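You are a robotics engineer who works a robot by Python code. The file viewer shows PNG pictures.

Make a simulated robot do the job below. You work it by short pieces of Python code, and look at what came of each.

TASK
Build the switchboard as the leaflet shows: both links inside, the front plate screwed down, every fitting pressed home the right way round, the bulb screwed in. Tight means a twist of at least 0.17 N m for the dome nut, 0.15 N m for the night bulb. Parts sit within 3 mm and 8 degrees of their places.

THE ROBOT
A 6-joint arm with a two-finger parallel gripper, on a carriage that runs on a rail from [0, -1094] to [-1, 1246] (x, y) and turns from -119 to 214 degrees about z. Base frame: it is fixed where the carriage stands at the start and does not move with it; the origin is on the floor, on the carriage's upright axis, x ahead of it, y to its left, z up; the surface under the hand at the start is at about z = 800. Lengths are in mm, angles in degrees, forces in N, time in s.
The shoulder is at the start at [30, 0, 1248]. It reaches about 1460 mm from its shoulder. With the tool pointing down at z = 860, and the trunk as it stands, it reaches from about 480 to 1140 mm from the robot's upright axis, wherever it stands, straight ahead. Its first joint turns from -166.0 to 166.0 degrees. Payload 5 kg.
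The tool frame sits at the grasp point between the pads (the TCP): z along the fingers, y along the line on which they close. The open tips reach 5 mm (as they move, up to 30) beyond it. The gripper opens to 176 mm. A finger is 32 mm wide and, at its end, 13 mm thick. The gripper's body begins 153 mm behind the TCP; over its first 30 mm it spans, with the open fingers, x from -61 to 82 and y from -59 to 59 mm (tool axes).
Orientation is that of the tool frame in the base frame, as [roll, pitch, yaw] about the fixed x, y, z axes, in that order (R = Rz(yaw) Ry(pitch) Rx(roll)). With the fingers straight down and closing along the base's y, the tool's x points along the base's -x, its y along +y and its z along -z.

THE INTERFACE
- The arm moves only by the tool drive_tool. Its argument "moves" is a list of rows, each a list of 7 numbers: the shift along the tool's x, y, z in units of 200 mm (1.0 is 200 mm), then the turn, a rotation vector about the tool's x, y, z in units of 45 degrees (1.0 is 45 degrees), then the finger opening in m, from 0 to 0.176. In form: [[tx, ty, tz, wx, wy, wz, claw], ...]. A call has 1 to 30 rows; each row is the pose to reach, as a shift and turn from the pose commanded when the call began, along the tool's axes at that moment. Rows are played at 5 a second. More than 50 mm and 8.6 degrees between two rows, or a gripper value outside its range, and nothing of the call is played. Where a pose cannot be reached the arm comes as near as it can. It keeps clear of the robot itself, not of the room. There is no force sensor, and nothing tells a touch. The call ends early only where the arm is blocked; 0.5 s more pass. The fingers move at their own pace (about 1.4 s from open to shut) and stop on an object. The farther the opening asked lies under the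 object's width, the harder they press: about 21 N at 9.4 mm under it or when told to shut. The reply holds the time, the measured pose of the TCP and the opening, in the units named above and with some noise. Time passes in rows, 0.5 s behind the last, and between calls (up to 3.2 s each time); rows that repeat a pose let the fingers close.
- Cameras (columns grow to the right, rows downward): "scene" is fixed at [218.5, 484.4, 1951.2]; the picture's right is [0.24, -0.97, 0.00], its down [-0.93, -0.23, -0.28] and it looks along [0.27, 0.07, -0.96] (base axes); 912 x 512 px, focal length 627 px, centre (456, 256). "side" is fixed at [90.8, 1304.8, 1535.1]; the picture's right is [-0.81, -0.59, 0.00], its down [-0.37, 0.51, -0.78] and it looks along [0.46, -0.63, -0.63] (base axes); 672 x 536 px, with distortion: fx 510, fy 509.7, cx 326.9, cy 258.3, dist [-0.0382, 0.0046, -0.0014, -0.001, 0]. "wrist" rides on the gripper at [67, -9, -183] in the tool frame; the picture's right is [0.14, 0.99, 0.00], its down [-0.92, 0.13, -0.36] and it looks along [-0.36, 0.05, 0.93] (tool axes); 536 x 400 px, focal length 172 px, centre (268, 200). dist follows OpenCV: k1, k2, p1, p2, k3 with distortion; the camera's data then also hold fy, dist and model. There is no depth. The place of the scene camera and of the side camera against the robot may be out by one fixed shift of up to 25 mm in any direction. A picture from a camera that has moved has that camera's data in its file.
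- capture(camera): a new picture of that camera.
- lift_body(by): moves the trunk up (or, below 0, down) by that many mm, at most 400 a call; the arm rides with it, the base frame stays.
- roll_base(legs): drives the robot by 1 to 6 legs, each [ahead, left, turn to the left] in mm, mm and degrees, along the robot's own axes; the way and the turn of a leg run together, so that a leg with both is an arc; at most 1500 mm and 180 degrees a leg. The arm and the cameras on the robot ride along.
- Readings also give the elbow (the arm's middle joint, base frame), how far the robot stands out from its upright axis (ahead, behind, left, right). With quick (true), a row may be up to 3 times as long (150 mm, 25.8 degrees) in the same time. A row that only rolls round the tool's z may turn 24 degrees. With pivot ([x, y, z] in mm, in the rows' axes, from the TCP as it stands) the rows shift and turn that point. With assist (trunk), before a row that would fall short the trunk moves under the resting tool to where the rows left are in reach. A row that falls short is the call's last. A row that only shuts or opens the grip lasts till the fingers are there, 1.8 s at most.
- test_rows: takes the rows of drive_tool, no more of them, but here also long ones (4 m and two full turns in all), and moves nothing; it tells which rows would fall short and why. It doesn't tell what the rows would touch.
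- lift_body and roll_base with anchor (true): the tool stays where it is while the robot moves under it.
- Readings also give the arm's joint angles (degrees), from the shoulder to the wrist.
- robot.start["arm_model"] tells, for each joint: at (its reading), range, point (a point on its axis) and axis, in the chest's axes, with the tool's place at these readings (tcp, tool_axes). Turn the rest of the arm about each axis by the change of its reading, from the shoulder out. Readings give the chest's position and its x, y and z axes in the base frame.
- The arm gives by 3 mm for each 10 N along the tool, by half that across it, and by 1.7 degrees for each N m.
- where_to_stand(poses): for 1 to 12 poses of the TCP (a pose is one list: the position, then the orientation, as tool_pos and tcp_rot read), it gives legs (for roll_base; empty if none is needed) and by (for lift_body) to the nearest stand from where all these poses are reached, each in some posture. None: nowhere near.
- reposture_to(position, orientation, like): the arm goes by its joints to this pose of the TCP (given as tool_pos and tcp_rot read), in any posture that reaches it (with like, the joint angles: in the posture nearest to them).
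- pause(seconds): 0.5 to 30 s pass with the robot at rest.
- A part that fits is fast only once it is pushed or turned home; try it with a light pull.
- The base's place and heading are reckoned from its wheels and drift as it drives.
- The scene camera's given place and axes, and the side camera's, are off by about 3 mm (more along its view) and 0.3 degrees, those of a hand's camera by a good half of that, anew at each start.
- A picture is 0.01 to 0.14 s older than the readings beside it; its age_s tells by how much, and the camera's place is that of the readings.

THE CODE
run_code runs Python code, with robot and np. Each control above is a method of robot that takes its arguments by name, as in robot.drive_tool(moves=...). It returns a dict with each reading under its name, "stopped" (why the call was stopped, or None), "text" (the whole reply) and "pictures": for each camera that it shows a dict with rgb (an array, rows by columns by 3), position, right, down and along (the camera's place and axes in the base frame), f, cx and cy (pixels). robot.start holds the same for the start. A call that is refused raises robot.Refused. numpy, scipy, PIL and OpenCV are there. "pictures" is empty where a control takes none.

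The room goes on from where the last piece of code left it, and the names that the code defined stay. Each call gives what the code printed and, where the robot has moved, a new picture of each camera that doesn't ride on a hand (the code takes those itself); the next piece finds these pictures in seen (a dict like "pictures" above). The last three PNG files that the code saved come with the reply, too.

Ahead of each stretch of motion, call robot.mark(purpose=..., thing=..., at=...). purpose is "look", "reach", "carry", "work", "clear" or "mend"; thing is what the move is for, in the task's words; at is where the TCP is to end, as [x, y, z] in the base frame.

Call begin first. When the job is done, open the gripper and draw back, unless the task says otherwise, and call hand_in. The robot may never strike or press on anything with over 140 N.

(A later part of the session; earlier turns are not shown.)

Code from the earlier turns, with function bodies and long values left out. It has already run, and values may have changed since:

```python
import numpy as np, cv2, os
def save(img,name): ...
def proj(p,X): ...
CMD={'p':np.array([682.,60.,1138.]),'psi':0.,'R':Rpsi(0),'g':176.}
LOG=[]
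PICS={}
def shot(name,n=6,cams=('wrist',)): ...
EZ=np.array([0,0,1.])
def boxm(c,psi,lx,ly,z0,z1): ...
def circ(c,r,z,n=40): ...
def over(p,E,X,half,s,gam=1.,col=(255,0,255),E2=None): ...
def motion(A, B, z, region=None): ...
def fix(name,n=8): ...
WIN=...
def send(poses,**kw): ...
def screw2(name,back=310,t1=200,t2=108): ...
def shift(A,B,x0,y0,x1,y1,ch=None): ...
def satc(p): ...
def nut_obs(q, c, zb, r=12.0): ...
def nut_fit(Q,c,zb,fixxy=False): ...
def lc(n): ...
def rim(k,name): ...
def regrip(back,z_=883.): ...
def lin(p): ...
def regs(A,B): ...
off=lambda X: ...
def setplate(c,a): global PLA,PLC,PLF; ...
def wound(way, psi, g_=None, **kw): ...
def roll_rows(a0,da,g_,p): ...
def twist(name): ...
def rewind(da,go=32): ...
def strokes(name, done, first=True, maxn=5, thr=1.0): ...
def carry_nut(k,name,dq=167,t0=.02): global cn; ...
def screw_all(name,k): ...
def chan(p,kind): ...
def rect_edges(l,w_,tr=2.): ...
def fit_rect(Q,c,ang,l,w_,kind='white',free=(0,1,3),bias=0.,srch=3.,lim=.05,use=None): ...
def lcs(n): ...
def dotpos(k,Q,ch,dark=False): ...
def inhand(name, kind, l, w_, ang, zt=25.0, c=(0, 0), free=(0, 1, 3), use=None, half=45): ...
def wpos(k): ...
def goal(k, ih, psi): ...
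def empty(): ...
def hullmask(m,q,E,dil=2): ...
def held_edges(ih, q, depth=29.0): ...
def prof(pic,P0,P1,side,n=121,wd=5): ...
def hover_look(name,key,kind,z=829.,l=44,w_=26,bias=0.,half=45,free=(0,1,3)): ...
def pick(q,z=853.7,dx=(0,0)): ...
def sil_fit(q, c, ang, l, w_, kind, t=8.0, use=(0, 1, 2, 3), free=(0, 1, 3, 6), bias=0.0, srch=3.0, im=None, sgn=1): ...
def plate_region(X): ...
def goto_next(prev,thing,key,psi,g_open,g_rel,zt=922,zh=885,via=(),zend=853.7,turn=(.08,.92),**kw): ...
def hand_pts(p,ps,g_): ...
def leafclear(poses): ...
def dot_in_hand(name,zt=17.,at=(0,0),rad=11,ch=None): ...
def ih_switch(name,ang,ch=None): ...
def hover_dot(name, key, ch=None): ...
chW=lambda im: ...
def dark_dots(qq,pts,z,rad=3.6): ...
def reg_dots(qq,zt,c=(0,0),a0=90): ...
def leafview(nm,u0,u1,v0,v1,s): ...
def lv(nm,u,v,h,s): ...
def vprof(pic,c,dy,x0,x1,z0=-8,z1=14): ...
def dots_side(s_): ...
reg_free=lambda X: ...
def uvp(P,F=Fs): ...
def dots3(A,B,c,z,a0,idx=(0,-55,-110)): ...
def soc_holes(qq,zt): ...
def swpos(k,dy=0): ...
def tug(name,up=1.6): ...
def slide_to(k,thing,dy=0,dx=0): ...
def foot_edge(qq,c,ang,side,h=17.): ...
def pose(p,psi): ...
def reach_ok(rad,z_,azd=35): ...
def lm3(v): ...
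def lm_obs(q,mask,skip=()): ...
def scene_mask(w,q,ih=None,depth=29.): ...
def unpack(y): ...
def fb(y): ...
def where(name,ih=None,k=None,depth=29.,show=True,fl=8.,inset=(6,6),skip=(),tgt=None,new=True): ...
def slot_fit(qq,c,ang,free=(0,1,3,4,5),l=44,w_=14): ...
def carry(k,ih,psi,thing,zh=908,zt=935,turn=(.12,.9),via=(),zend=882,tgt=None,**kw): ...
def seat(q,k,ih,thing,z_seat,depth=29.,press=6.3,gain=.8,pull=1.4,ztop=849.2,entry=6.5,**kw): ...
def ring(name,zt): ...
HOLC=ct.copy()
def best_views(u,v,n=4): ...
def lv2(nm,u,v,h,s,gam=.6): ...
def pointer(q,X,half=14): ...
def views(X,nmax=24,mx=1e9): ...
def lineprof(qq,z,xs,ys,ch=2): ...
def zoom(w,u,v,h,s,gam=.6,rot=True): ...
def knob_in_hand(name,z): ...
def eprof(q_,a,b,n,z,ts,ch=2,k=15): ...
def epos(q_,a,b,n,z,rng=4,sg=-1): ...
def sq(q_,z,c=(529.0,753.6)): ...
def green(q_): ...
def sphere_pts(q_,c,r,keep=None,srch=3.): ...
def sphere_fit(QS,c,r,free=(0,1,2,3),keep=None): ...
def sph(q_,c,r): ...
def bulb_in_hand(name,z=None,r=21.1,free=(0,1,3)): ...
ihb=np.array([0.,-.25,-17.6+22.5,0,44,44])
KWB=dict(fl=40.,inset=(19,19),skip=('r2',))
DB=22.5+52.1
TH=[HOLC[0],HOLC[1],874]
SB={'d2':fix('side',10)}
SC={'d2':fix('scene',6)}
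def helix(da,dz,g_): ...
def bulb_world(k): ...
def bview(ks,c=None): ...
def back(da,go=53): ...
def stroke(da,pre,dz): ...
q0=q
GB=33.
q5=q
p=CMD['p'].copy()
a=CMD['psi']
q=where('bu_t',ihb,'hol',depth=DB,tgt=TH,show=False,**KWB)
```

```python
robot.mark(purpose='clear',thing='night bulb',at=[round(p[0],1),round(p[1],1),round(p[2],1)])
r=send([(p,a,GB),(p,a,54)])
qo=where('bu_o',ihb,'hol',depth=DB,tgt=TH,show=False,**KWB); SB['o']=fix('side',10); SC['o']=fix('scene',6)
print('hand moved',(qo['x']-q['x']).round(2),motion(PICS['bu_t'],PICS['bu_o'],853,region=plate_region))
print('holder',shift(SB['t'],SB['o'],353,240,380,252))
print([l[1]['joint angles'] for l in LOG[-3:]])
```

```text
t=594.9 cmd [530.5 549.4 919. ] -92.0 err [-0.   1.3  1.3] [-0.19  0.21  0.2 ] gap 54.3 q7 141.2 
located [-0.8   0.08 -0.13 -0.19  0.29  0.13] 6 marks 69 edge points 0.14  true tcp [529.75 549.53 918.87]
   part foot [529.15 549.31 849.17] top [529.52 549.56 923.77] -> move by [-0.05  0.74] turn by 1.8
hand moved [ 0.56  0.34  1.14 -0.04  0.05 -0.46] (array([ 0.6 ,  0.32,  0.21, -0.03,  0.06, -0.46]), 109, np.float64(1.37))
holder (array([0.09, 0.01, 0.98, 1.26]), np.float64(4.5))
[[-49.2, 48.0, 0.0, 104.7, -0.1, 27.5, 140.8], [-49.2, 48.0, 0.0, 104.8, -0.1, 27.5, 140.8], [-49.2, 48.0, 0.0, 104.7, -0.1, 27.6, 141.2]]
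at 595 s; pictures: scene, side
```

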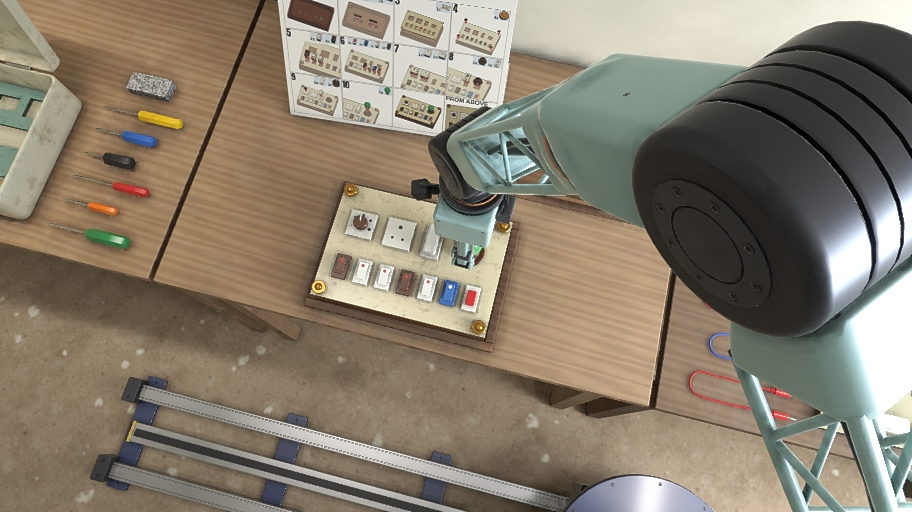

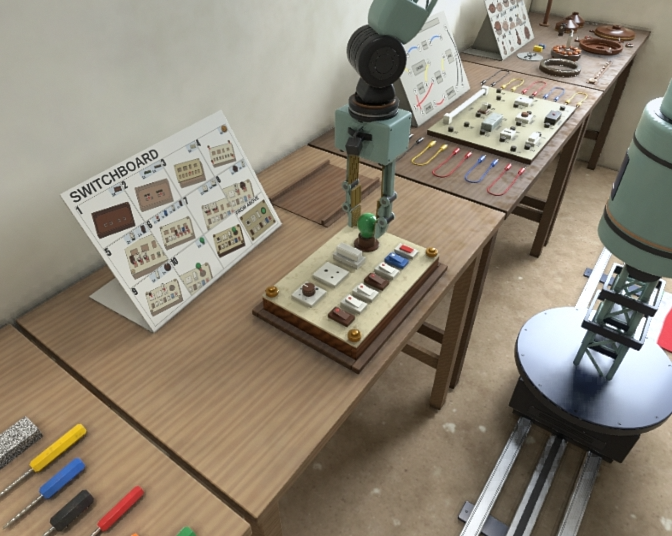

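```python
p=CMD['p']+[-.55,-.3,0]; a=CMD['psi']
robot.mark(purpose='work',thing='lamp holder',at=[round(p[0],1),round(p[1],1),round(p[2],1)])
r=send([(p,a,54),(p,a,38)])
qa=where('bu_u0',ihb,'hol',depth=DB,tgt=TH,show=False,**KWB); SB['u0']=fix('side',10)
r=send([(p+[0,0,d_],a,38) for d_ in(.5,1.0,1.0,1.0,1.0)])
qb=where('bu_u1',ihb,'hol',depth=DB,tgt=TH,show=False,**KWB); SB['u1']=fix('side',10)
print('hand moved',(qb['tp']-qa['tp']).round(2),motion(PICS['bu_u0'],PICS['bu_u1'],853,region=plate_region))
print('bulb',shift(SB['u0'],SB['u1'],358,211,371,222),'holder',shift(SB['u0'],SB['u1'],353,240,380,252))
```

```text
t=595.6 cmd [530.  549.1 919. ] -92.0 err [ 0.2  2.3 -0.2] [-0.19  0.21  0.1 ] gap 43.6 q7 141.3 
located [-1.13  0.17 -0.05 -0.19  0.3   0.14] 6 marks 70 edge points 0.12  true tcp [528.87 549.32 918.95]
   part foot [528.25 549.09 849.26] top [528.64 549.34 923.85] -> move by [0.84 0.96] turn by 1.79
t=596.7 cmd [530.  549.1 920. ] -92.0 err [-0.7  1.9  0.4] [-0.2   0.11  0.1 ] gap 43.6 q7 141.3 
located [-1.17  0.18 -0.24 -0.19  0.3   0.14] 6 marks 71 edge points 0.12  true tcp [528.82 549.33 919.76]
   part foot [528.21 549.11 850.06] top [528.6  549.35 924.66] -> move by [0.88 0.94] turn by 1.79
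hand moved [-0.04  0.01  0.8 ] (array([ 0.01, -0.03,  0.77,  0.02,  0.03, -0.  ]), 93, np.float64(0.66))
bulb (array([ 0.1 , -0.3 ,  0.98,  1.27]), np.float64(3.4)) holder (array([-0.05, -0.12,  1.01, -0.9 ]), np.float64(3.9))
at 597 s; pictures: scene, side
```

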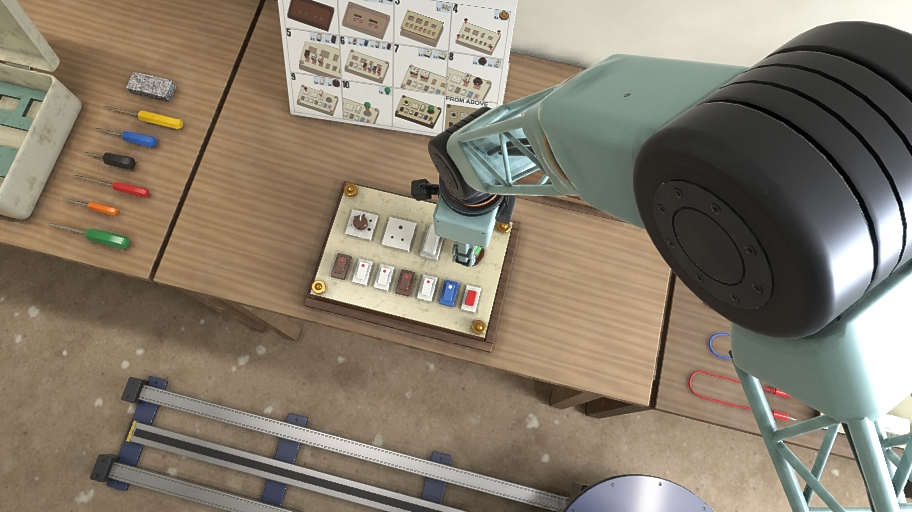

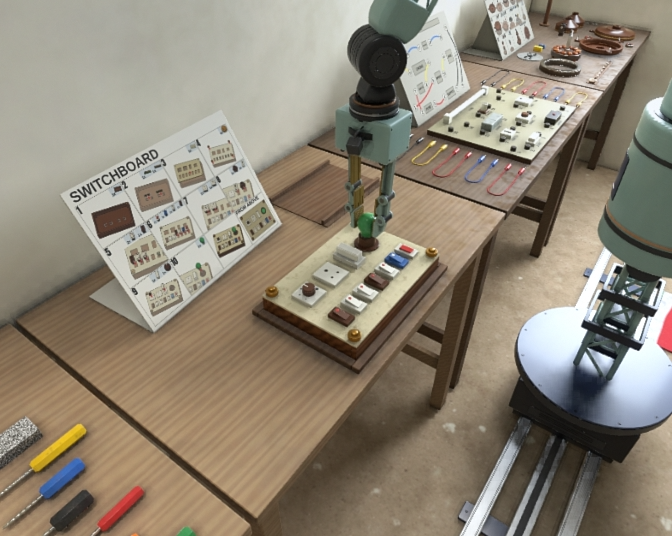

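```python
shot('bu_u2',14); PICS['bu_u2']['x']=PICS['bu_u1']['x']; SB['u2']=fix('side',16)
def dimg(A_,B_,x0,y0,x1,y1,s=12,k=4):
    a=A_['rgb'][y0:y1,x0:x1].astype(np.float32); b=B_['rgb'][y0:y1,x0:x1].astype(np.float32); b=b*a.mean()/b.mean()
    return np.hstack([cv2.resize(np.clip(i,0,255),None,fx=s,fy=s,interpolation=cv2.INTER_CUBIC) for i in(a,b,128+k*(b-a))])
save(dimg(SB['u0'],SB['u2'],346,206,390,258,11),'a.png')
save(dimg(PICS['bu_u0'],PICS['bu_u2'],238,128,302,200,8,6),'b.png')
```

```text
at 597 s; pictures: a.png, b.png
```

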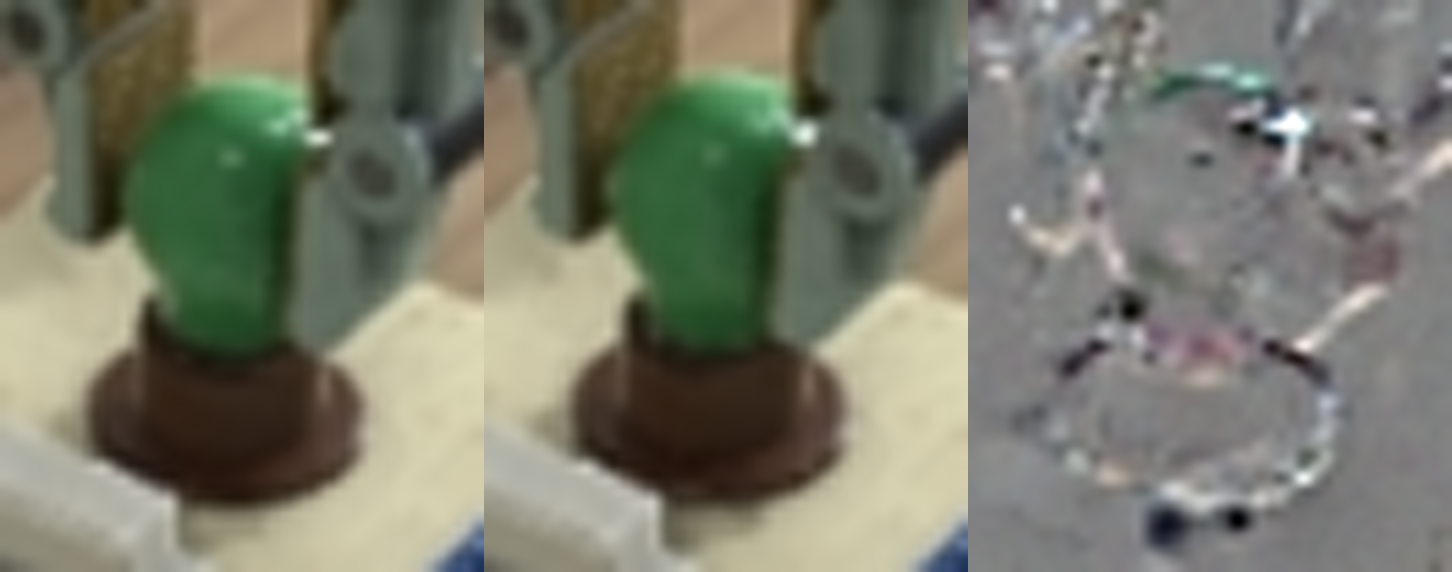

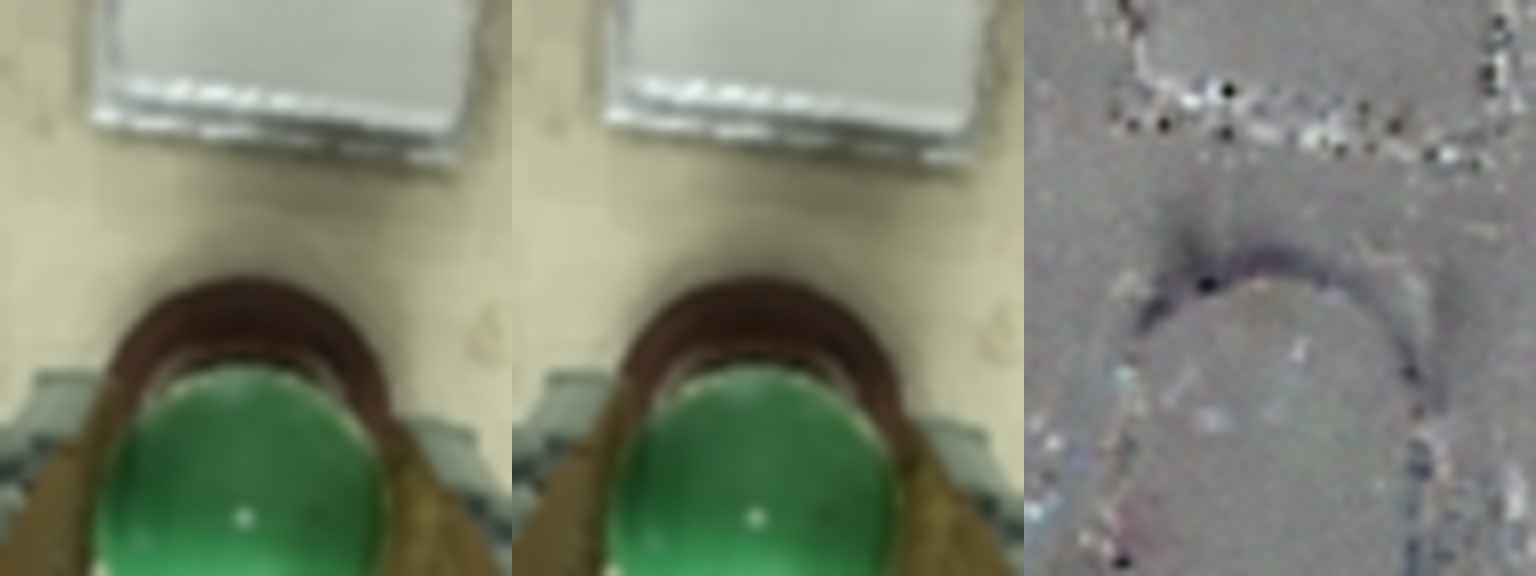

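```python
p=CMD['p'].copy(); a=CMD['psi']; ZH0=qa['tp'][2]
robot.mark(purpose='mend',thing='lamp holder',at=[round(p[0],1),round(p[1],1),946])
r=send([(np.r_[p[:2],z_],a,33) for z_ in(920.5,923,928,935,942,946,946)])
q=where('bu_x',ihb,'hol',depth=DB,tgt=TH,**KWB); SB['x']=fix('side',14); SC['x']=fix('scene',6)
dz=q['tp'][2]-ZH0; print(dz,WIN['hol'],wpos('hol'))
c=np.array([HOLC[0],HOLC[1],849.2+dz])
E=circ(c,27,c[2])+circ(c,19,874+dz); E2=boxm(wpos('hol'),0,WIN['hol'][3],WIN['hol'][2],849.2,849.2)
save(np.hstack([over(SB['x'],[],c,28,12,.7),over(SB['x'],E,c,28,12,.7,E2=E2)]),'b.png')
```

```text
t=598.5 cmd [530.  549.1 946. ] -92.0 err [ 0.4  1.4 -0.6] [-0.2   0.11  0.1 ] gap 43.6 q7 141.3 
located [-0.5   0.34 -0.81 -0.13  0.24  0.13] 9 marks 65 edge points 0.16  true tcp [529.49 549.49 945.19]
   part foot [528.95 549.34 875.49] top [529.26 549.51 950.09] -> move by [0.14 0.71] turn by 1.8
26.238031560117975 [96.15, 35.0, 36.4, 36.4] [529.18250452 549.6073112  849.2       ]
at 599 s; pictures: scene, side, a.png, b.png
```

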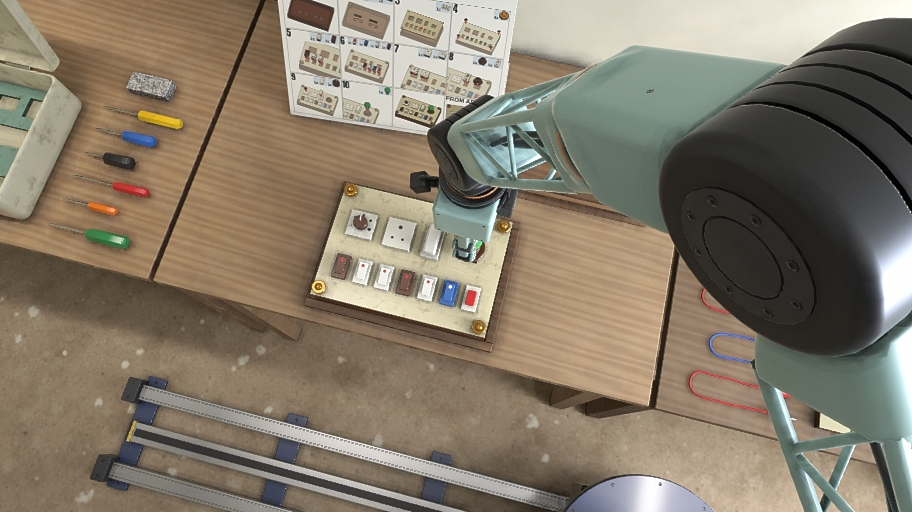

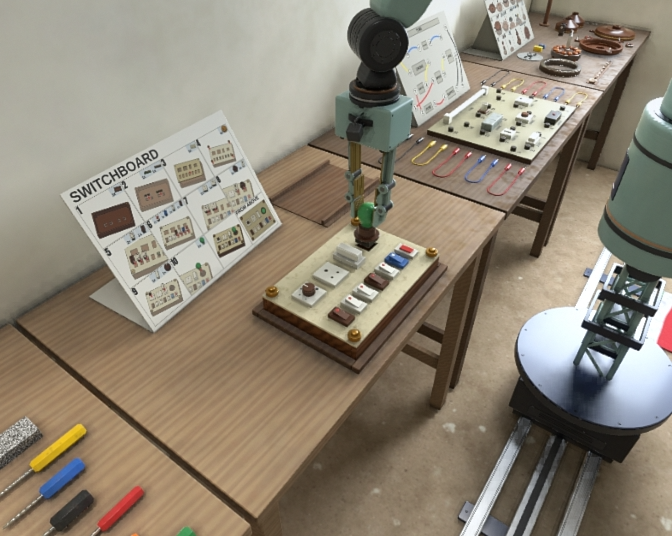

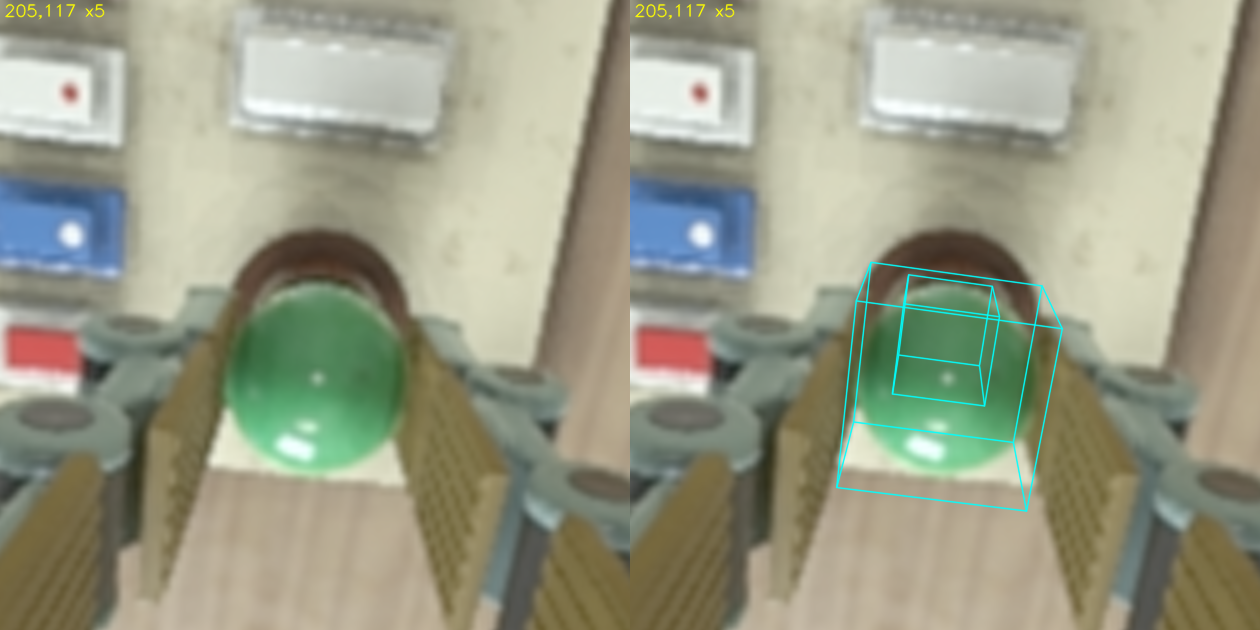

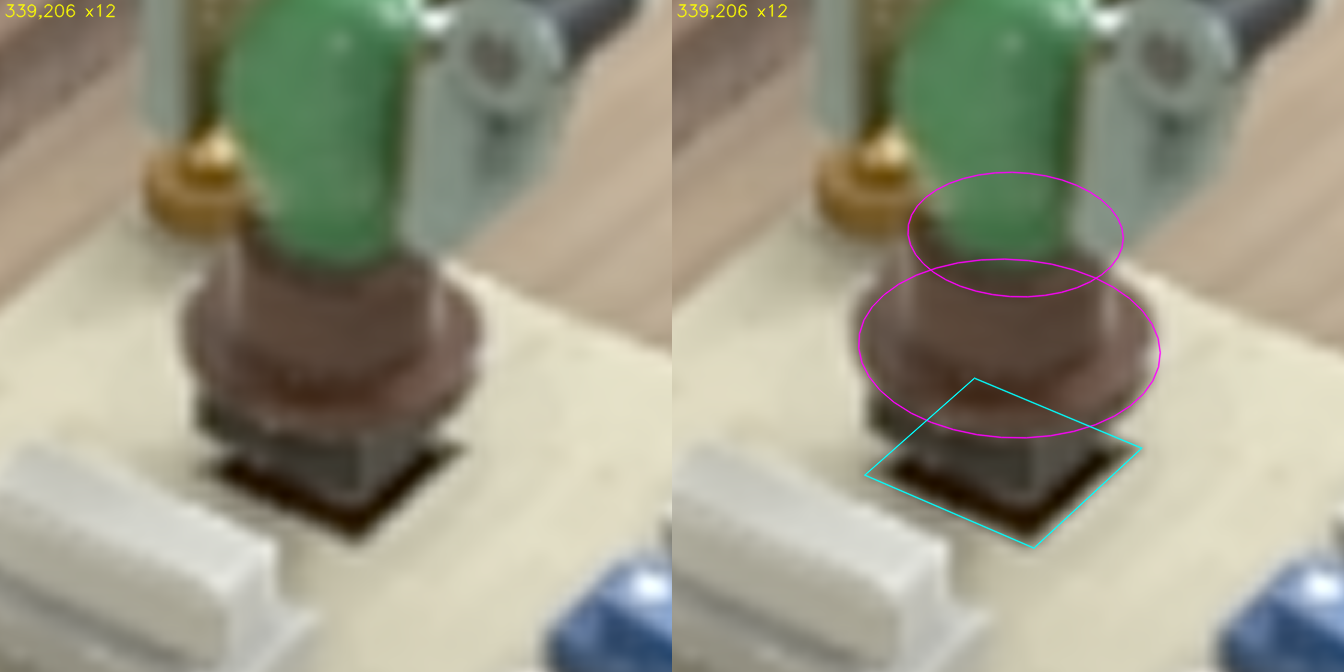

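```python
SB['x']=fix('side',40)
zb=849.2+dz-21
def rowprof(q_,z,ts,c=(529.1,549.9),ch=1,hz=1.5):
    u=np.array([-.81,-.59,0]); d=np.array([c[0],c[1],z])-q_['position']; u=np.cross(d,EZ); u/=np.linalg.norm(u)
    return u
ims=[]
for ang in(0,-4):
    E=boxm([529.1,549.9],ang,34,34,zb,zb+21); ims.append(over(SB['x'],E,np.array([529.1,549.9,zb+6]),15,20,.55,E2=E2))
ims=[over(SB['x'],[],np.array([529.1,549.9,zb+6]),15,20,.55)]+ims
save(np.hstack(ims),'a.png')
for ang in(0,-2,-4):
    cs=np.array([[17,17],[-17,17],[-17,-17]])@np.array([[np.cos(np.radians(ang)),np.sin(np.radians(ang))],[-np.sin(np.radians(ang)),np.cos(np.radians(ang))]])+[529.1,549.9]
    print(ang,proj(SB['x'],np.c_[cs,np.full(3,zb+4)]).round(2).tolist())
g_=SB['x']['rgb'].mean(2)
for y_ in range(238,249): print(y_,' '.join('%3d'%v for v in g_[y_,352:380]))
print('   ',' '.join('%3d'%v for v in range(352,380)))
```

```text
0 [[355.92, 242.22], [369.16, 247.88], [377.6, 240.13]]
-2 [[355.86, 241.99], [368.77, 247.91], [377.68, 240.36]]
-4 [[355.8, 241.76], [368.38, 247.94], [377.74, 240.59]]
238 189 190 186 103  55  44  35  34  31  28  23  23  21  22  23  25  25  26  32  41  50  56  60  63  59  69 132 181
239 187 186 179  79  39  40  37  37  38  37  30  25  24  23  25  27  28  30  34  42  51  56  55  46  46  99 170 184
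240 185 184 175  74  24  27  31  38  47  49  43  44  38  37  38  38  39  38  39  42  45  47  45  53  85 151 179 185
241 182 177 165  80  31  24  26  27  34  55  46  45  42  41  41  39  40  41  42  46  49  46  46  93 163 181 176 184
242 178 170 160 136  86  42  31  28  28  27  22  24  30  36  41  36  38  52  48  46  45  45  61  94 137 165 177 184
243 161 156 149 142 129  88  53  35  35  29  24  22  22  23  25  26  28  45  45  44  46  34  27  45  53 101 162 176
244 152 145 133 111  80  47  17  19  38  32  26  27  27  27  27  27  28  45  46  43  38  18   5  30  91 158 176 176
245 150 142 129  93  65  25   6   7  13  14  17  23  28  29  29  28  27  45  44  33  14   5  35  96 161 177 175 179
246 159 146 135 126 112  76  39  18   7   6   8  12  20  30  34  30  29  43  29  14   5  40 112 165 176 173 172 183
247 188 174 147 134 122 112  94  70  37  22   6   6   9  16  32  39  43  36  13   5  39 113 171 178 174 172 178 187
248 192 196 201 195 152 120 107 105  97  81  42  30  15   8  10  14  16  11  10  45 109 171 175 172 173 179 188 188
    352 353 354 355 356 357 358 359 360 361 362 363 364 365 366 367 368 369 370 371 372 373 374 375 376 377 378 379
at 599 s; pictures: a.png
```

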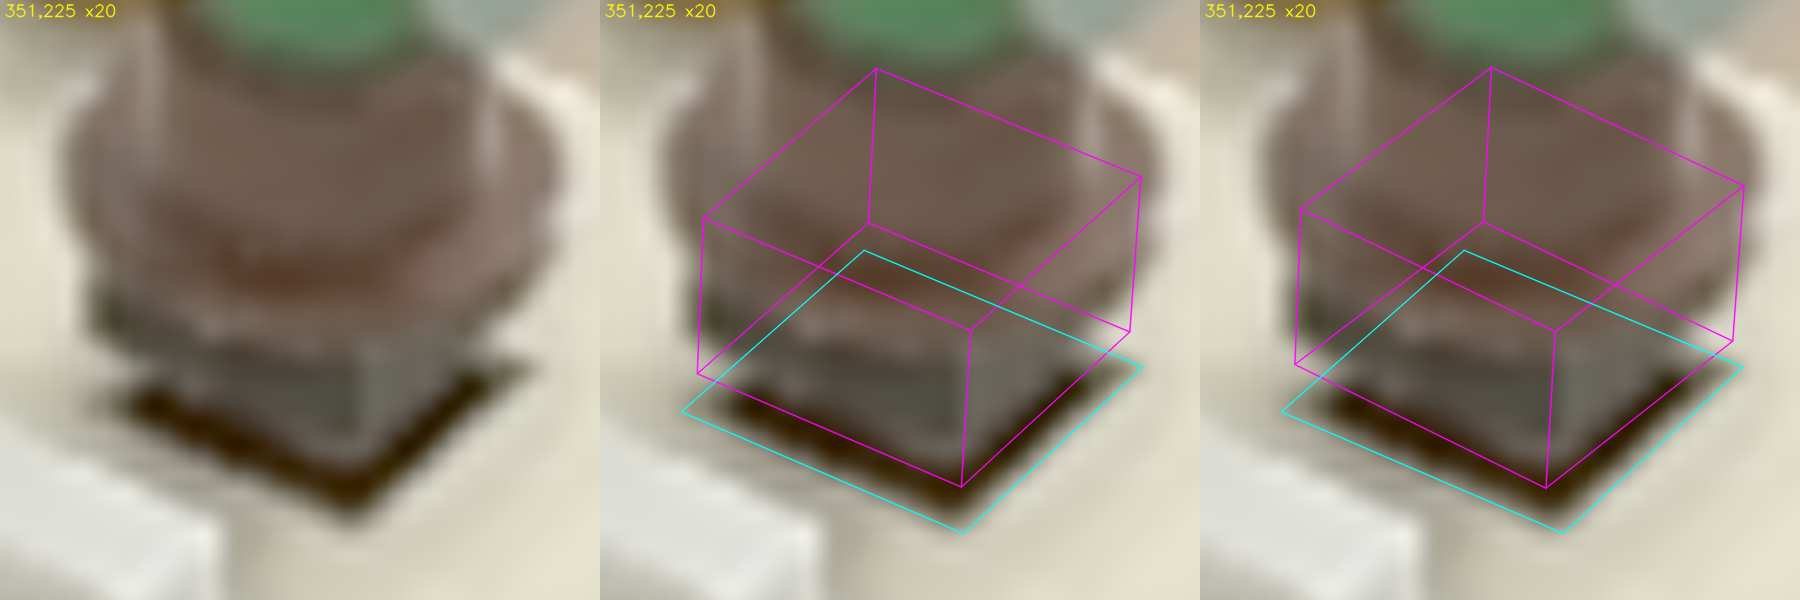

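```python
p=CMD['p']+[-.45,-.1,0]; a=CMD['psi']+.5
robot.mark(purpose='mend',thing='lamp holder',at=[round(p[0],1),round(p[1],1),919])
r=send([(np.r_[p[:2],z_],a,33) for z_ in(945,942,938,934.5,934.5)])
if r['tool_pos'][2]-934.5<2.4:
    r=send([(np.r_[p[:2],z_],a,33) for z_ in(929.5,924.5,919.5,916,914,914,914)])
q1=where('bu_p',ihb,'hol',depth=DB,tgt=TH,**KWB); SB['p']=fix('side',14); SC['p']=fix('scene',6)
print('holder vs seated',shift(SB['u0'],SB['p'],353,240,380,252),'bulb',shift(SB['u0'],SB['p'],358,211,371,222))
save(dimg(SB['u0'],SB['p'],346,206,390,258,11),'b.png')
```

```text
t=599.8 cmd [529.5 549.  934.5] -91.5 err [-0.   2.9  0.2] [-0.2   0.11  0.1 ] gap 43.6 q7 140.8 
t=601.3 cmd [529.5 549.  914. ] -91.5 err [-0.3  2.1  5.4] [-0.3   0.11  0.2 ] gap 43.6 q7 140.6 
located [-0.45  0.07  4.79 -0.24  0.41  0.16] 6 marks 70 edge points 0.13  true tcp [529.1  549.12 918.79]
   part foot [528.34 548.84 849.09] top [528.88 549.15 923.69] -> move by [0.75 1.21] turn by 1.27
holder vs seated (array([-0.  , -0.01,  1.  , -0.75]), np.float64(3.5)) bulb (array([-0.  ,  0.  ,  0.99,  0.77]), np.float64(2.2))
at 601 s; pictures: scene, side, a.png, b.png
```

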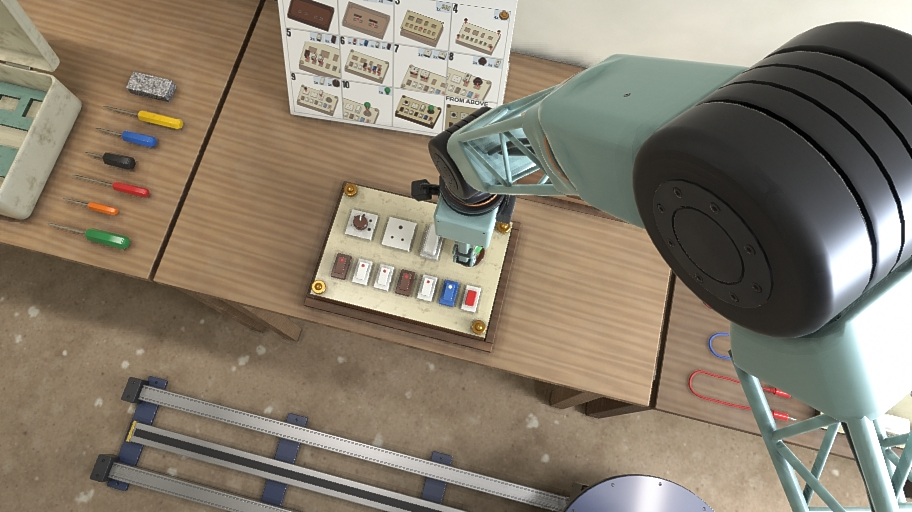

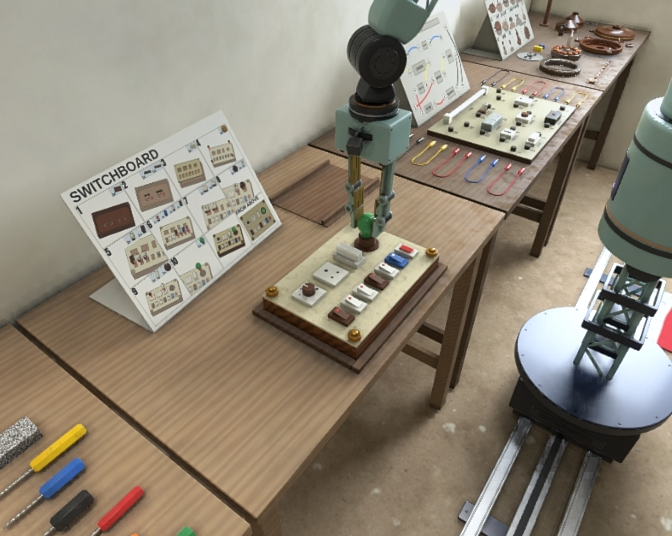

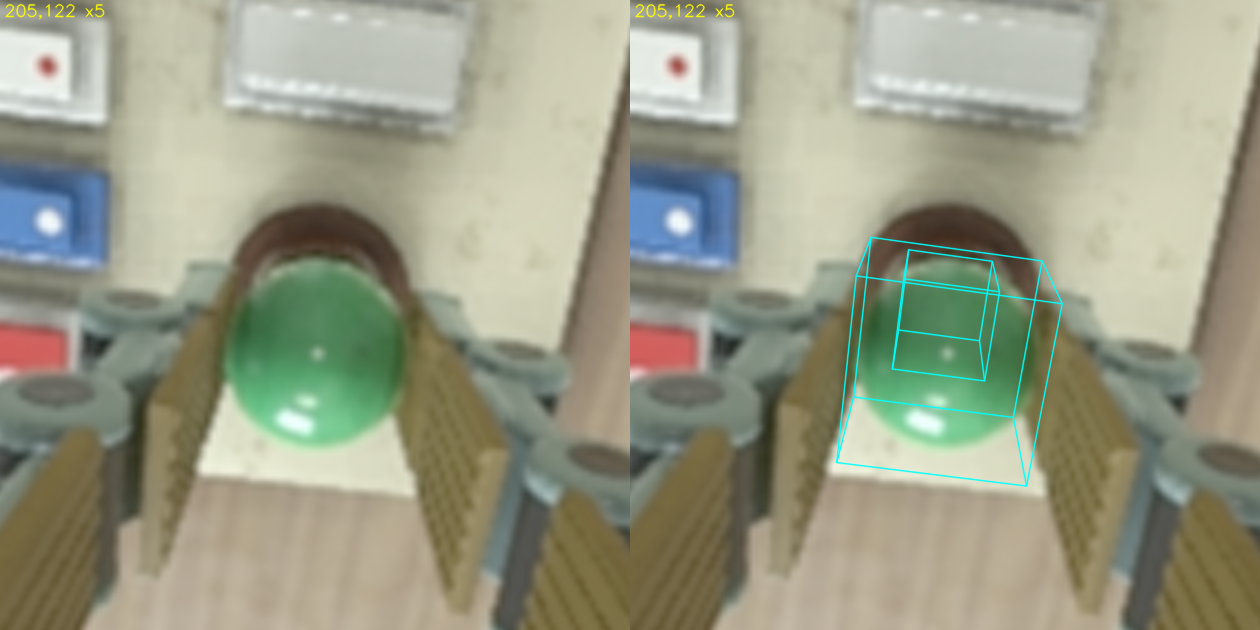

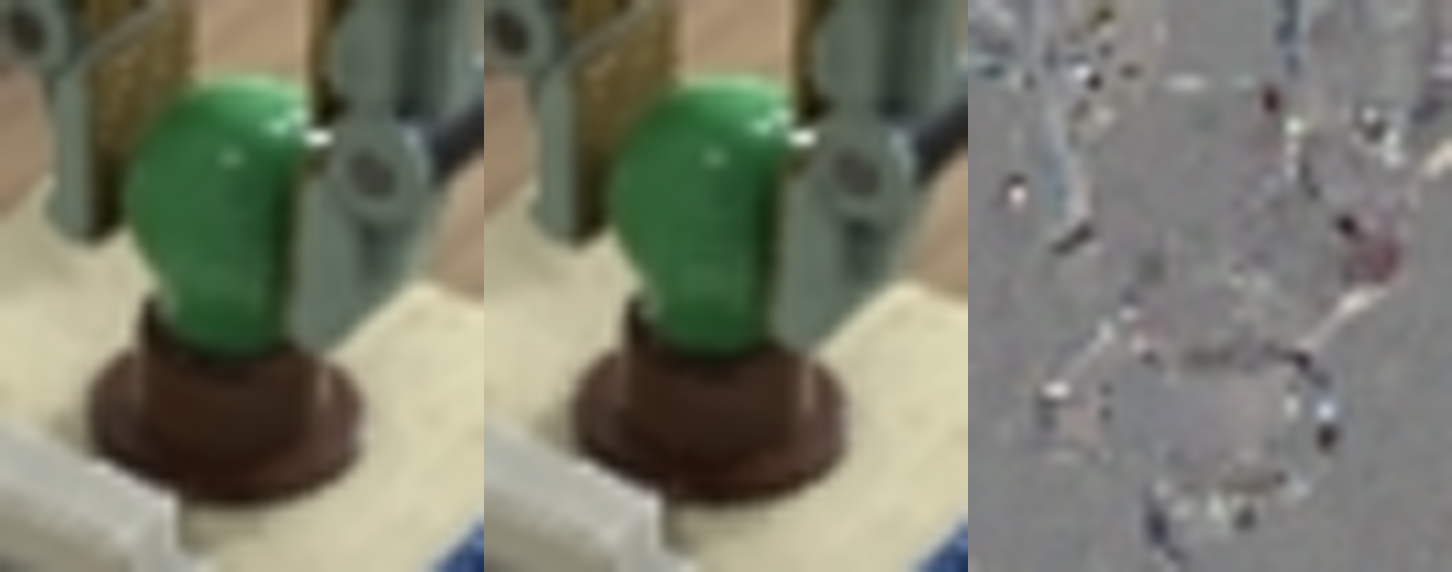

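```python
r=send([(np.r_[p[:2],z_],a,33) for z_ in(912.5,912.5,912.5,914.5,916.5,916.5,916.5)])
qn=where('bu_n',ihb,'hol',depth=DB,tgt=TH,show=False,**KWB); SB['n']=fix('side',14)
zn=qn['tp'][2]+.25; print('neutral',zn)
if zn>916.6:
    r=send([(np.r_[p[:2],z_],a,33) for z_ in(zn-.3,zn+.4,zn+.95,zn+.95,zn+.95,zn+.95)])
    qb=where('bu_t2',ihb,'hol',depth=DB,tgt=TH,show=False,**KWB); SB['t2']=fix('side',14)
    print('hand moved',(qb['tp']-qn['tp']).round(2),motion(PICS['bu_n'],PICS['bu_t2'],853,region=plate_region))
    print('bulb',shift(SB['n'],SB['t2'],358,211,371,222),'holder',shift(SB['n'],SB['t2'],353,240,380,252))
    save(dimg(SB['n'],SB['t2'],346,206,390,258,11),'b.png')
```

```text
t=602.8 cmd [529.5 549.  916.5] -91.5 err [-0.3  2.1  2.9] [-0.2  0.1  0.2] gap 43.6 q7 140.6 
located [-0.44  0.08  2.31 -0.21  0.4   0.16] 6 marks 70 edge points 0.12  true tcp [529.1  549.13 918.81]
   part foot [528.37 548.88 849.12] top [528.88 549.15 923.72] -> move by [0.72 1.17] turn by 1.27
neutral 919.0638442294409
t=604.1 cmd [529.5 549.  920. ] -91.5 err [-0.4  2.1 -1. ] [-0.29  0.21  0.1 ] gap 43.6 q7 140.8 
located [-0.78  0.06 -0.27 -0.22  0.32  0.15] 6 marks 70 edge points 0.14  true tcp [528.77 549.11 919.75]
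   part foot [528.13 548.85 850.05] top [528.54 549.14 924.65] -> move by [0.96 1.2 ] turn by 1.28
hand moved [-0.33 -0.01  0.93] (array([-0.38, -0.01,  1.21, -0.07, -0.11, -0.  ]), 94, np.float64(1.14))
bulb (array([ 0.18, -0.3 ,  0.99,  0.76]), np.float64(4.8)) holder (array([ 0.02, -0.09,  1.02,  0.17]), np.float64(5.0))
at 604 s; pictures: scene, side, b.png
```

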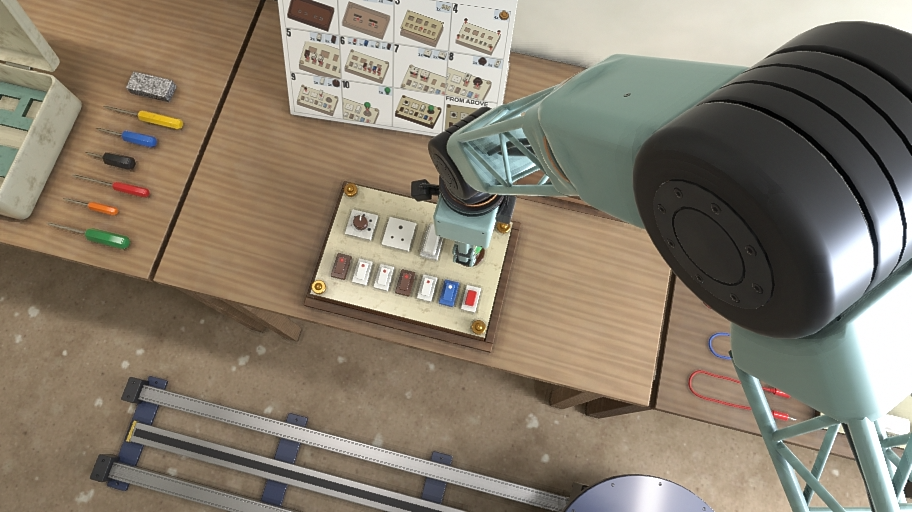

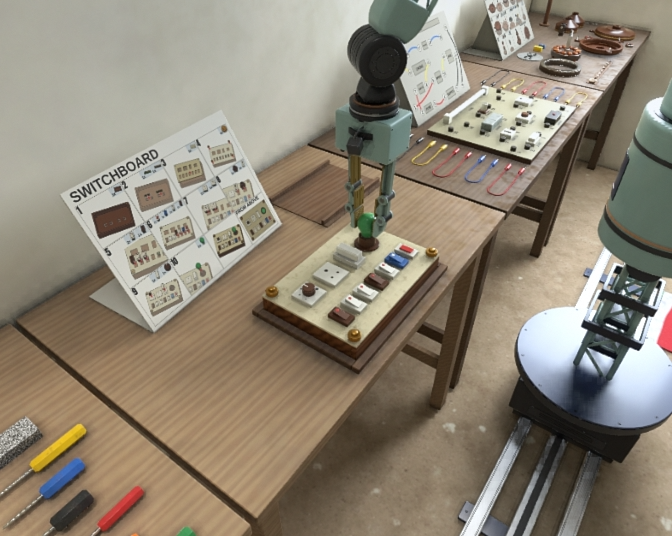

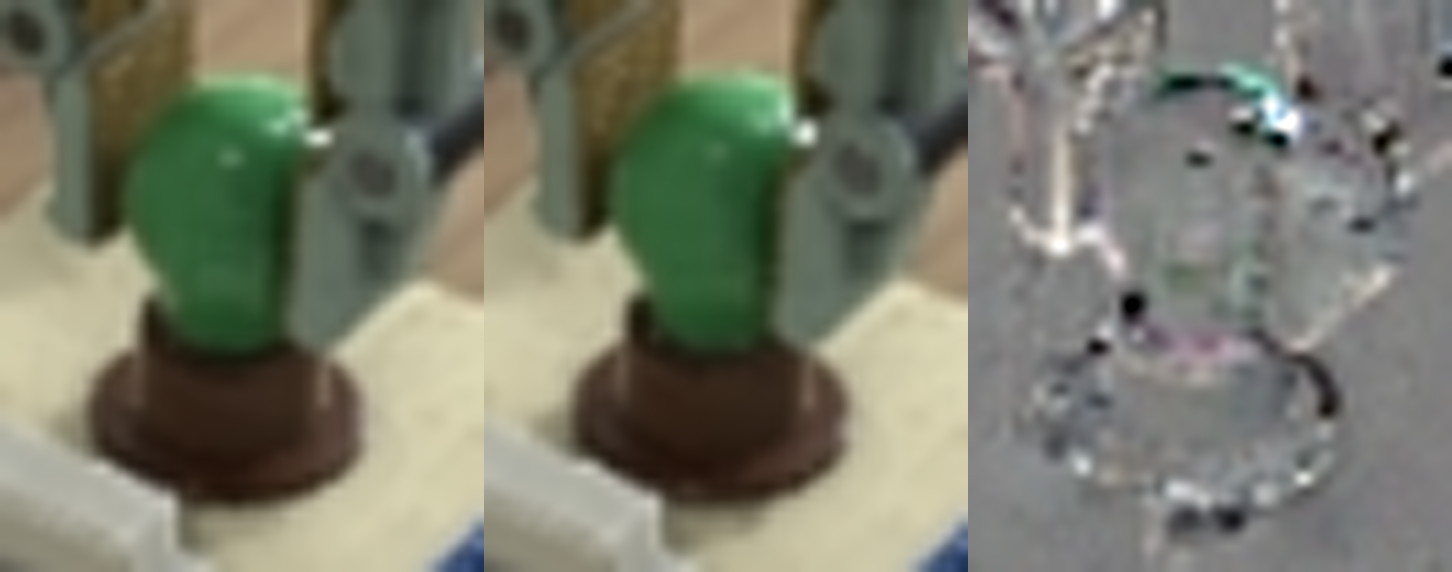

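```python
def hist(c,rad=4):
    for i,l in enumerate(LOG):
        if np.hypot(l[0]['p'][0]-c[0],l[0]['p'][1]-c[1])<rad: print(i,'t %.1f'%l[1]['clock'],l[0]['p'].round(1),round(l[0]['psi'],1),'g',l[0]['g'],'read z',np.round(l[1]['tool_pos'][2],1),'gap',l[1]['finger_gap'])
print('socket'); hist(wpos('soc')); print('holder'); hist(wpos('hol'))
for n,p_ in PICS.items():
    if 'x' in p_ and (n[-2:] in('_p','_t') or n[-3:-1] in('_p','_t','_h') or n[-2:]=='_h') and list(PICS).index(n)>list(PICS).index('afterroll'):
        print(n,p_['cmd']['p'][2].round(1),'true',(p_['cmd']['p'][2]+p_['x'][2]).round(2),np.round(p_['x'],2))
```

```text
socket
203 t 428.0 [528.8 682.3 908. ] -90.0 g 0.0 read z 908.7 gap 54.8
204 t 429.2 [528.9 683.3 896.5] -90.0 g 0.0 read z 895.0 gap 54.8
205 t 430.4 [528.9 683.3 875. ] -90.0 g 0.0 read z 882.6 gap 54.8
206 t 431.3 [528.9 683.3 884.2] -90.0 g 0.0 read z 884.1 gap 54.8
207 t 433.6 [528.9 683.3 881.5] -90.0 g 0.0 read z 881.1 gap 54.8
208 t 434.3 [528.9 683.3 882.8] -90.0 g 0.0 read z 883.3 gap 54.8
209 t 435.0 [528.9 683.3 881.3] -90.0 g 64.0 read z 882.1 gap 64.1
214 t 441.2 [528.9 683.3 889. ] -90.0 g 24.0 read z 887.9 gap 24.6
215 t 442.3 [528.9 683.3 881. ] -90.0 g 24.0 read z 887.2 gap 24.6
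216 t 443.8 [528.9 683.3 863. ] -90.0 g 24.0 read z 886.9 gap 25.4
217 t 446.7 [528.9 683.3 882.3] -90.0 g 0.0 read z 883.2 gap 54.7
218 t 447.4 [528.9 683.3 883.9] -90.0 g 0.0 read z 882.8 gap 54.7
219 t 448.9 [528.9 683.3 910. ] -90.0 g 0.0 read z 908.8 gap 54.7
220 t 450.2 [529.  683.8 897. ] -90.0 g 0.0 read z 897.5 gap 54.7
221 t 451.8 [529.  683.8 876. ] -90.0 g 0.0 read z 882.5 gap 54.7
222 t 453.1 [529.  683.8 882.8] -90.0 g 0.0 read z 882.5 gap 54.7
223 t 454.0 [529.  683.8 883.9] -90.0 g 0.0 read z 882.5 gap 54.7
224 t 454.7 [529.  683.8 882.3] -90.0 g 64.0 read z 882.7 gap 63.9
holder
273 t 516.2 [529.5 550.3 912. ] -90.0 g 0.0 read z 911.3 gap 37.9
274 t 517.4 [529.3 551.2 901. ] -90.0 g 0.0 read z 901.3 gap 37.9
275 t 518.4 [529.3 551.2 883.9] -90.0 g 0.0 read z 889.4 gap 37.9
276 t 519.9 [529.3 551.2 890.7] -90.0 g 0.0 read z 889.4 gap 37.9
277 t 520.6 [529.3 551.2 889.3] -90.0 g 50.0 read z 889.3 gap 50.2
302 t 562.4 [529.1 549.3 949.5] 218.0 g 39.5 read z 951.2 gap 43.5
303 t 563.6 [530.6 549.2 939.3] 218.0 g 39.5 read z 939.1 gap 43.5
304 t 564.6 [530.5 549.4 931.5] 218.0 g 39.5 read z 932.6 gap 43.5
305 t 565.5 [530.5 549.4 929.5] 218.0 g 39.5 read z 932.2 gap 43.5
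306 t 570.4 [530.5 549.4 927.5] -120.0 g 36.3 read z 926.8 gap 43.5
307 t 575.9 [530.5 549.4 927.5] 218.0 g 36.3 read z 926.8 gap 43.7
308 t 580.7 [530.5 549.4 922.4] -120.0 g 36.3 read z 924.7 gap 43.7
309 t 586.3 [530.5 549.4 923.6] 218.0 g 36.3 read z 922.2 gap 43.9
310 t 589.2 [530.5 549.4 920.7] 28.0 g 36.3 read z 922.2 gap 43.9
311 t 591.2 [530.5 549.4 919.6] -72.0 g 36.3 read z 919.2 gap 43.1
312 t 592.8 [530.5 549.4 919. ] -92.0 g 33.0 read z 920.1 gap 44.0
313 t 593.9 [530.5 549.4 920. ] -92.0 g 33.0 read z 920.2 gap 44.0
314 t 594.9 [530.5 549.4 919. ] -92.0 g 54.0 read z 920.3 gap 54.3
315 t 595.6 [530.  549.1 919. ] -92.0 g 38.0 read z 918.8 gap 43.6
316 t 596.7 [530.  549.1 920. ] -92.0 g 38.0 read z 920.4 gap 43.6
317 t 598.5 [530.  549.1 946. ] -92.0 g 33.0 read z 945.4 gap 43.6
318 t 599.8 [529.5 549.  934.5] -91.5 g 33.0 read z 934.7 gap 43.6
319 t 601.3 [529.5 549.  914. ] -91.5 g 33.0 read z 919.4 gap 43.6
320 t 602.8 [529.5 549.  916.5] -91.5 g 33.0 read z 919.4 gap 43.6
321 t 604.1 [529.5 549.  920. ] -91.5 g 33.0 read z 919.0 gap 43.6
s1_h 908.0 true 906.63 [ 0.96 -0.46 -1.37 -0.28  0.05 -0.17]
s1_p 876.5 true 881.85 [ 1.34 -1.1   5.35 -0.46  0.06 -0.17]
s1_t 885.0 true 881.8 [ 1.42 -1.08 -3.2  -0.42  0.14 -0.12]
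s2_h 908.0 true 907.28 [ 0.13 -0.78 -0.72 -0.28 -0.25 -0.21]
s2_p 876.3 true 881.41 [ 0.22 -0.4   5.15 -0.3  -0.19 -0.19]
s2_t 884.7 true 881.47 [ 0.23 -0.41 -3.2  -0.29 -0.17 -0.21]
s3_h 908.0 true 907.65 [ 1.14 -0.46 -0.35 -0.24 -0.16 -0.22]
s3_p 875.9 true 881.45 [ 0.8  -0.33  5.58 -0.32 -0.2  -0.29]
s3_t 884.5 true 881.49 [ 0.82 -0.32 -3.04 -0.35 -0.2  -0.29]
s5_h 908.0 true 907.68 [-0.36 -0.79 -0.32 -0.14 -0.08 -0.26]
s5_p 876.1 true 882.03 [-0.44 -0.54  5.92  0.09 -0.02 -0.29]
s5_t 885.1 true 882.04 [-0.44 -0.55 -3.05  0.1  -0.03 -0.28]
s7_h 908.0 true 907.3 [-0.44 -0.31 -0.7  -0.03  0.06 -0.41]
s7_p 876.8 true 881.98 [ 0.25 -0.33  5.14 -0.12 -0.06 -0.22]
s7_t 885.1 true 882.01 [ 0.26 -0.26 -3.12 -0.19 -0.05 -0.24]
s4_h 908.0 true 907.99 [ 1.13 -2.63 -0.01 -0.24  0.1  -0.14]
s4_p 875.4 true 881.0 [ 0.67 -2.48  5.64 -0.08  0.13 -0.21]
s4_t 883.8 true 881.06 [ 0.72 -2.48 -2.75 -0.09  0.1  -0.23]
s6_h 908.0 true 906.22 [ 0.05 -3.01 -1.78 -0.14  0.19 -0.2 ]
s6_p 876.8 true 882.15 [ 0.38 -2.76  5.36 -0.17  0.1  -0.21]
s6_t 885.8 true 882.19 [ 0.41 -2.83 -3.6  -0.09  0.13 -0.19]
reg_h 906.5 true 904.63 [-0.2   1.2  -1.87 -0.32  0.03  0.03]
reg_p 876.4 true 883.08 [ 0.53 -2.25  6.7   0.16  0.1  -0.2 ]
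reg_t 886.1 true 885.8 [ 1.02 -2.   -0.31  0.15  0.22 -0.18]
reg_p2 873.0 true 881.1 [ 2.91 -3.27  8.1   0.07  1.42 -0.25]
soc_h 908.0 true 907.65 [ 0.49 -3.47 -0.35 -0.07  0.07 -0.31]
soc_p 875.0 true 881.29 [ 1.44 -3.33  6.26 -0.25  0.76 -0.14]
soc_t 884.2 true 883.09 [ 1.92 -2.85 -1.07 -0.26  0.85 -0.27]
soc_h2 910.0 true 909.53 [ 0.65 -3.4  -0.47  0.06  0.31 -0.22]
soc_p2 876.0 true 881.09 [ 1.42 -3.24  5.09 -0.12  0.9  -0.13]
soc_t2 882.8 true 881.09 [ 1.33 -3.25 -1.7  -0.09  0.87 -0.13]
reg_h2 910.0 true 909.8 [ 0.01 -0.89 -0.2  -0.19 -0.07 -0.17]
fus_h 913.5 true 912.98 [ 0.08  0.66 -0.52 -0.21 -0.07 -0.13]
fus_p 890.3 true 898.01 [ 0.1   0.22  7.75 -0.15 -0.01 -0.14]
fus_t 899.8 true 897.99 [ 0.11  0.32 -1.78 -0.17 -0.05 -0.15]
hol_h 912.0 true 911.58 [ 0.2  -1.   -0.42  0.03  0.27  0.17]
hol_p 883.9 true 888.85 [-0.13 -0.52  4.94  0.09  0.21  0.22]
hol_t 890.7 true 888.82 [-0.15 -0.41 -1.84 -0.15  0.19  0.22]
kn_h 858.0 true 856.98 [ 0.07  1.04 -1.03 -0.16  0.06 -0.02]
kn_p 885.2 true 890.08 [-0.14  1.72  4.88 -0.28 -0.03 -0.04]
kn_t 892.1 true 890.91 [-0.41  1.74 -1.17 -0.28  0.02  0.03]
kn_t2 892.1 true 890.91 [-0.41  1.74 -1.17 -0.28  0.02  0.03]
kn_p2 883.4 true 888.77 [-0.12  1.62  5.37 -0.26 -0.05 -0.02]
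kn_t3 890.5 true 888.8 [-0.3   1.58 -1.67 -0.27 -0.01  0.03]
bu_t 920.0 true 918.73 [-1.36 -0.26 -1.27 -0.15  0.24  0.59]
bu_p 914.0 true 918.79 [-0.45  0.07  4.79 -0.24  0.41  0.16]
bu_t2 920.0 true 919.75 [-0.78  0.06 -0.27 -0.22  0.32  0.15]
at 604 s; pictures: none, as the robot has not moved
```

```python
p=CMD['p'].copy(); a=CMD['psi']
robot.mark(purpose='mend',thing='lamp holder',at=[round(p[0],1),round(p[1],1),919])
r=send([(np.r_[p[:2],z_],a,33) for z_ in(923,930,940,950,957,959,957,951,945,945)])
q=where('bu_x2',ihb,'hol',depth=DB,tgt=TH,show=False,**KWB); SB['x2']=fix('side',14)
print('holder vs first hover',shift(SB['x'],SB['x2'],353,228,380,243))
d=np.array([529.0,549.25])-q['tp'][:2]; print(d)
p[:2]+=np.clip(.7*d,-.8,.8)
r=send([(np.r_[p[:2],z_],a,33) for z_ in(943,940,937,934.5,934.5)])
if r['tool_pos'][2]-934.5<2.4:
    r=send([(np.r_[p[:2],z_],a,33) for z_ in(929.5,924.5,919.5,915,912,910.8,910.8,910.8)])
q1=where('bu_p2',ihb,'hol',depth=DB,tgt=TH,show=False,**KWB); SB['p2']=fix('side',14)
print('holder vs seated',shift(SB['u0'],SB['p2'],353,240,380,252),'bulb',shift(SB['u0'],SB['p2'],358,211,371,222))
```

```text
t=606.2 cmd [529.5 549.  945. ] -91.5 err [-0.   2.2  0.3] [-0.29  0.31  0.1 ] gap 43.6 q7 140.8 
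located [-0.74  0.33 -0.08 -0.22  0.31  0.14] 9 marks 65 edge points 0.18  true tcp [528.8  549.38 944.92]
   part foot [528.18 549.12 875.22] top [528.58 549.41 949.82] -> move by [0.92 0.93] turn by 1.29
holder vs first hover (array([0.39, 0.14, 1.  , 0.09]), np.float64(6.1))
[ 0.19691295 -0.13226179]
t=607.5 cmd [529.7 549.  934.5] -91.5 err [-0.4  2.8  0.4] [-0.19  0.2   0.1 ] gap 43.6 q7 140.8 
t=609.2 cmd [529.7 549.  910.8] -91.5 err [0.2 2.6 8.8] [-0.19  0.2   0.1 ] gap 43.6 q7 140.8 
located [-0.84  0.49  7.83 -0.18  0.25  0.12] 6 marks 70 edge points 0.13  true tcp [528.84 549.45 918.63]
   part foot [528.29 549.24 848.93] top [528.61 549.47 923.53] -> move by [0.8  0.81] turn by 1.31
holder vs seated (array([ 0.05,  0.03,  1.01, -1.44]), np.float64(3.4)) bulb (array([-0.05,  0.07,  1.01, -1.12]), np.float64(3.1))
at 609 s; pictures: scene, side
```

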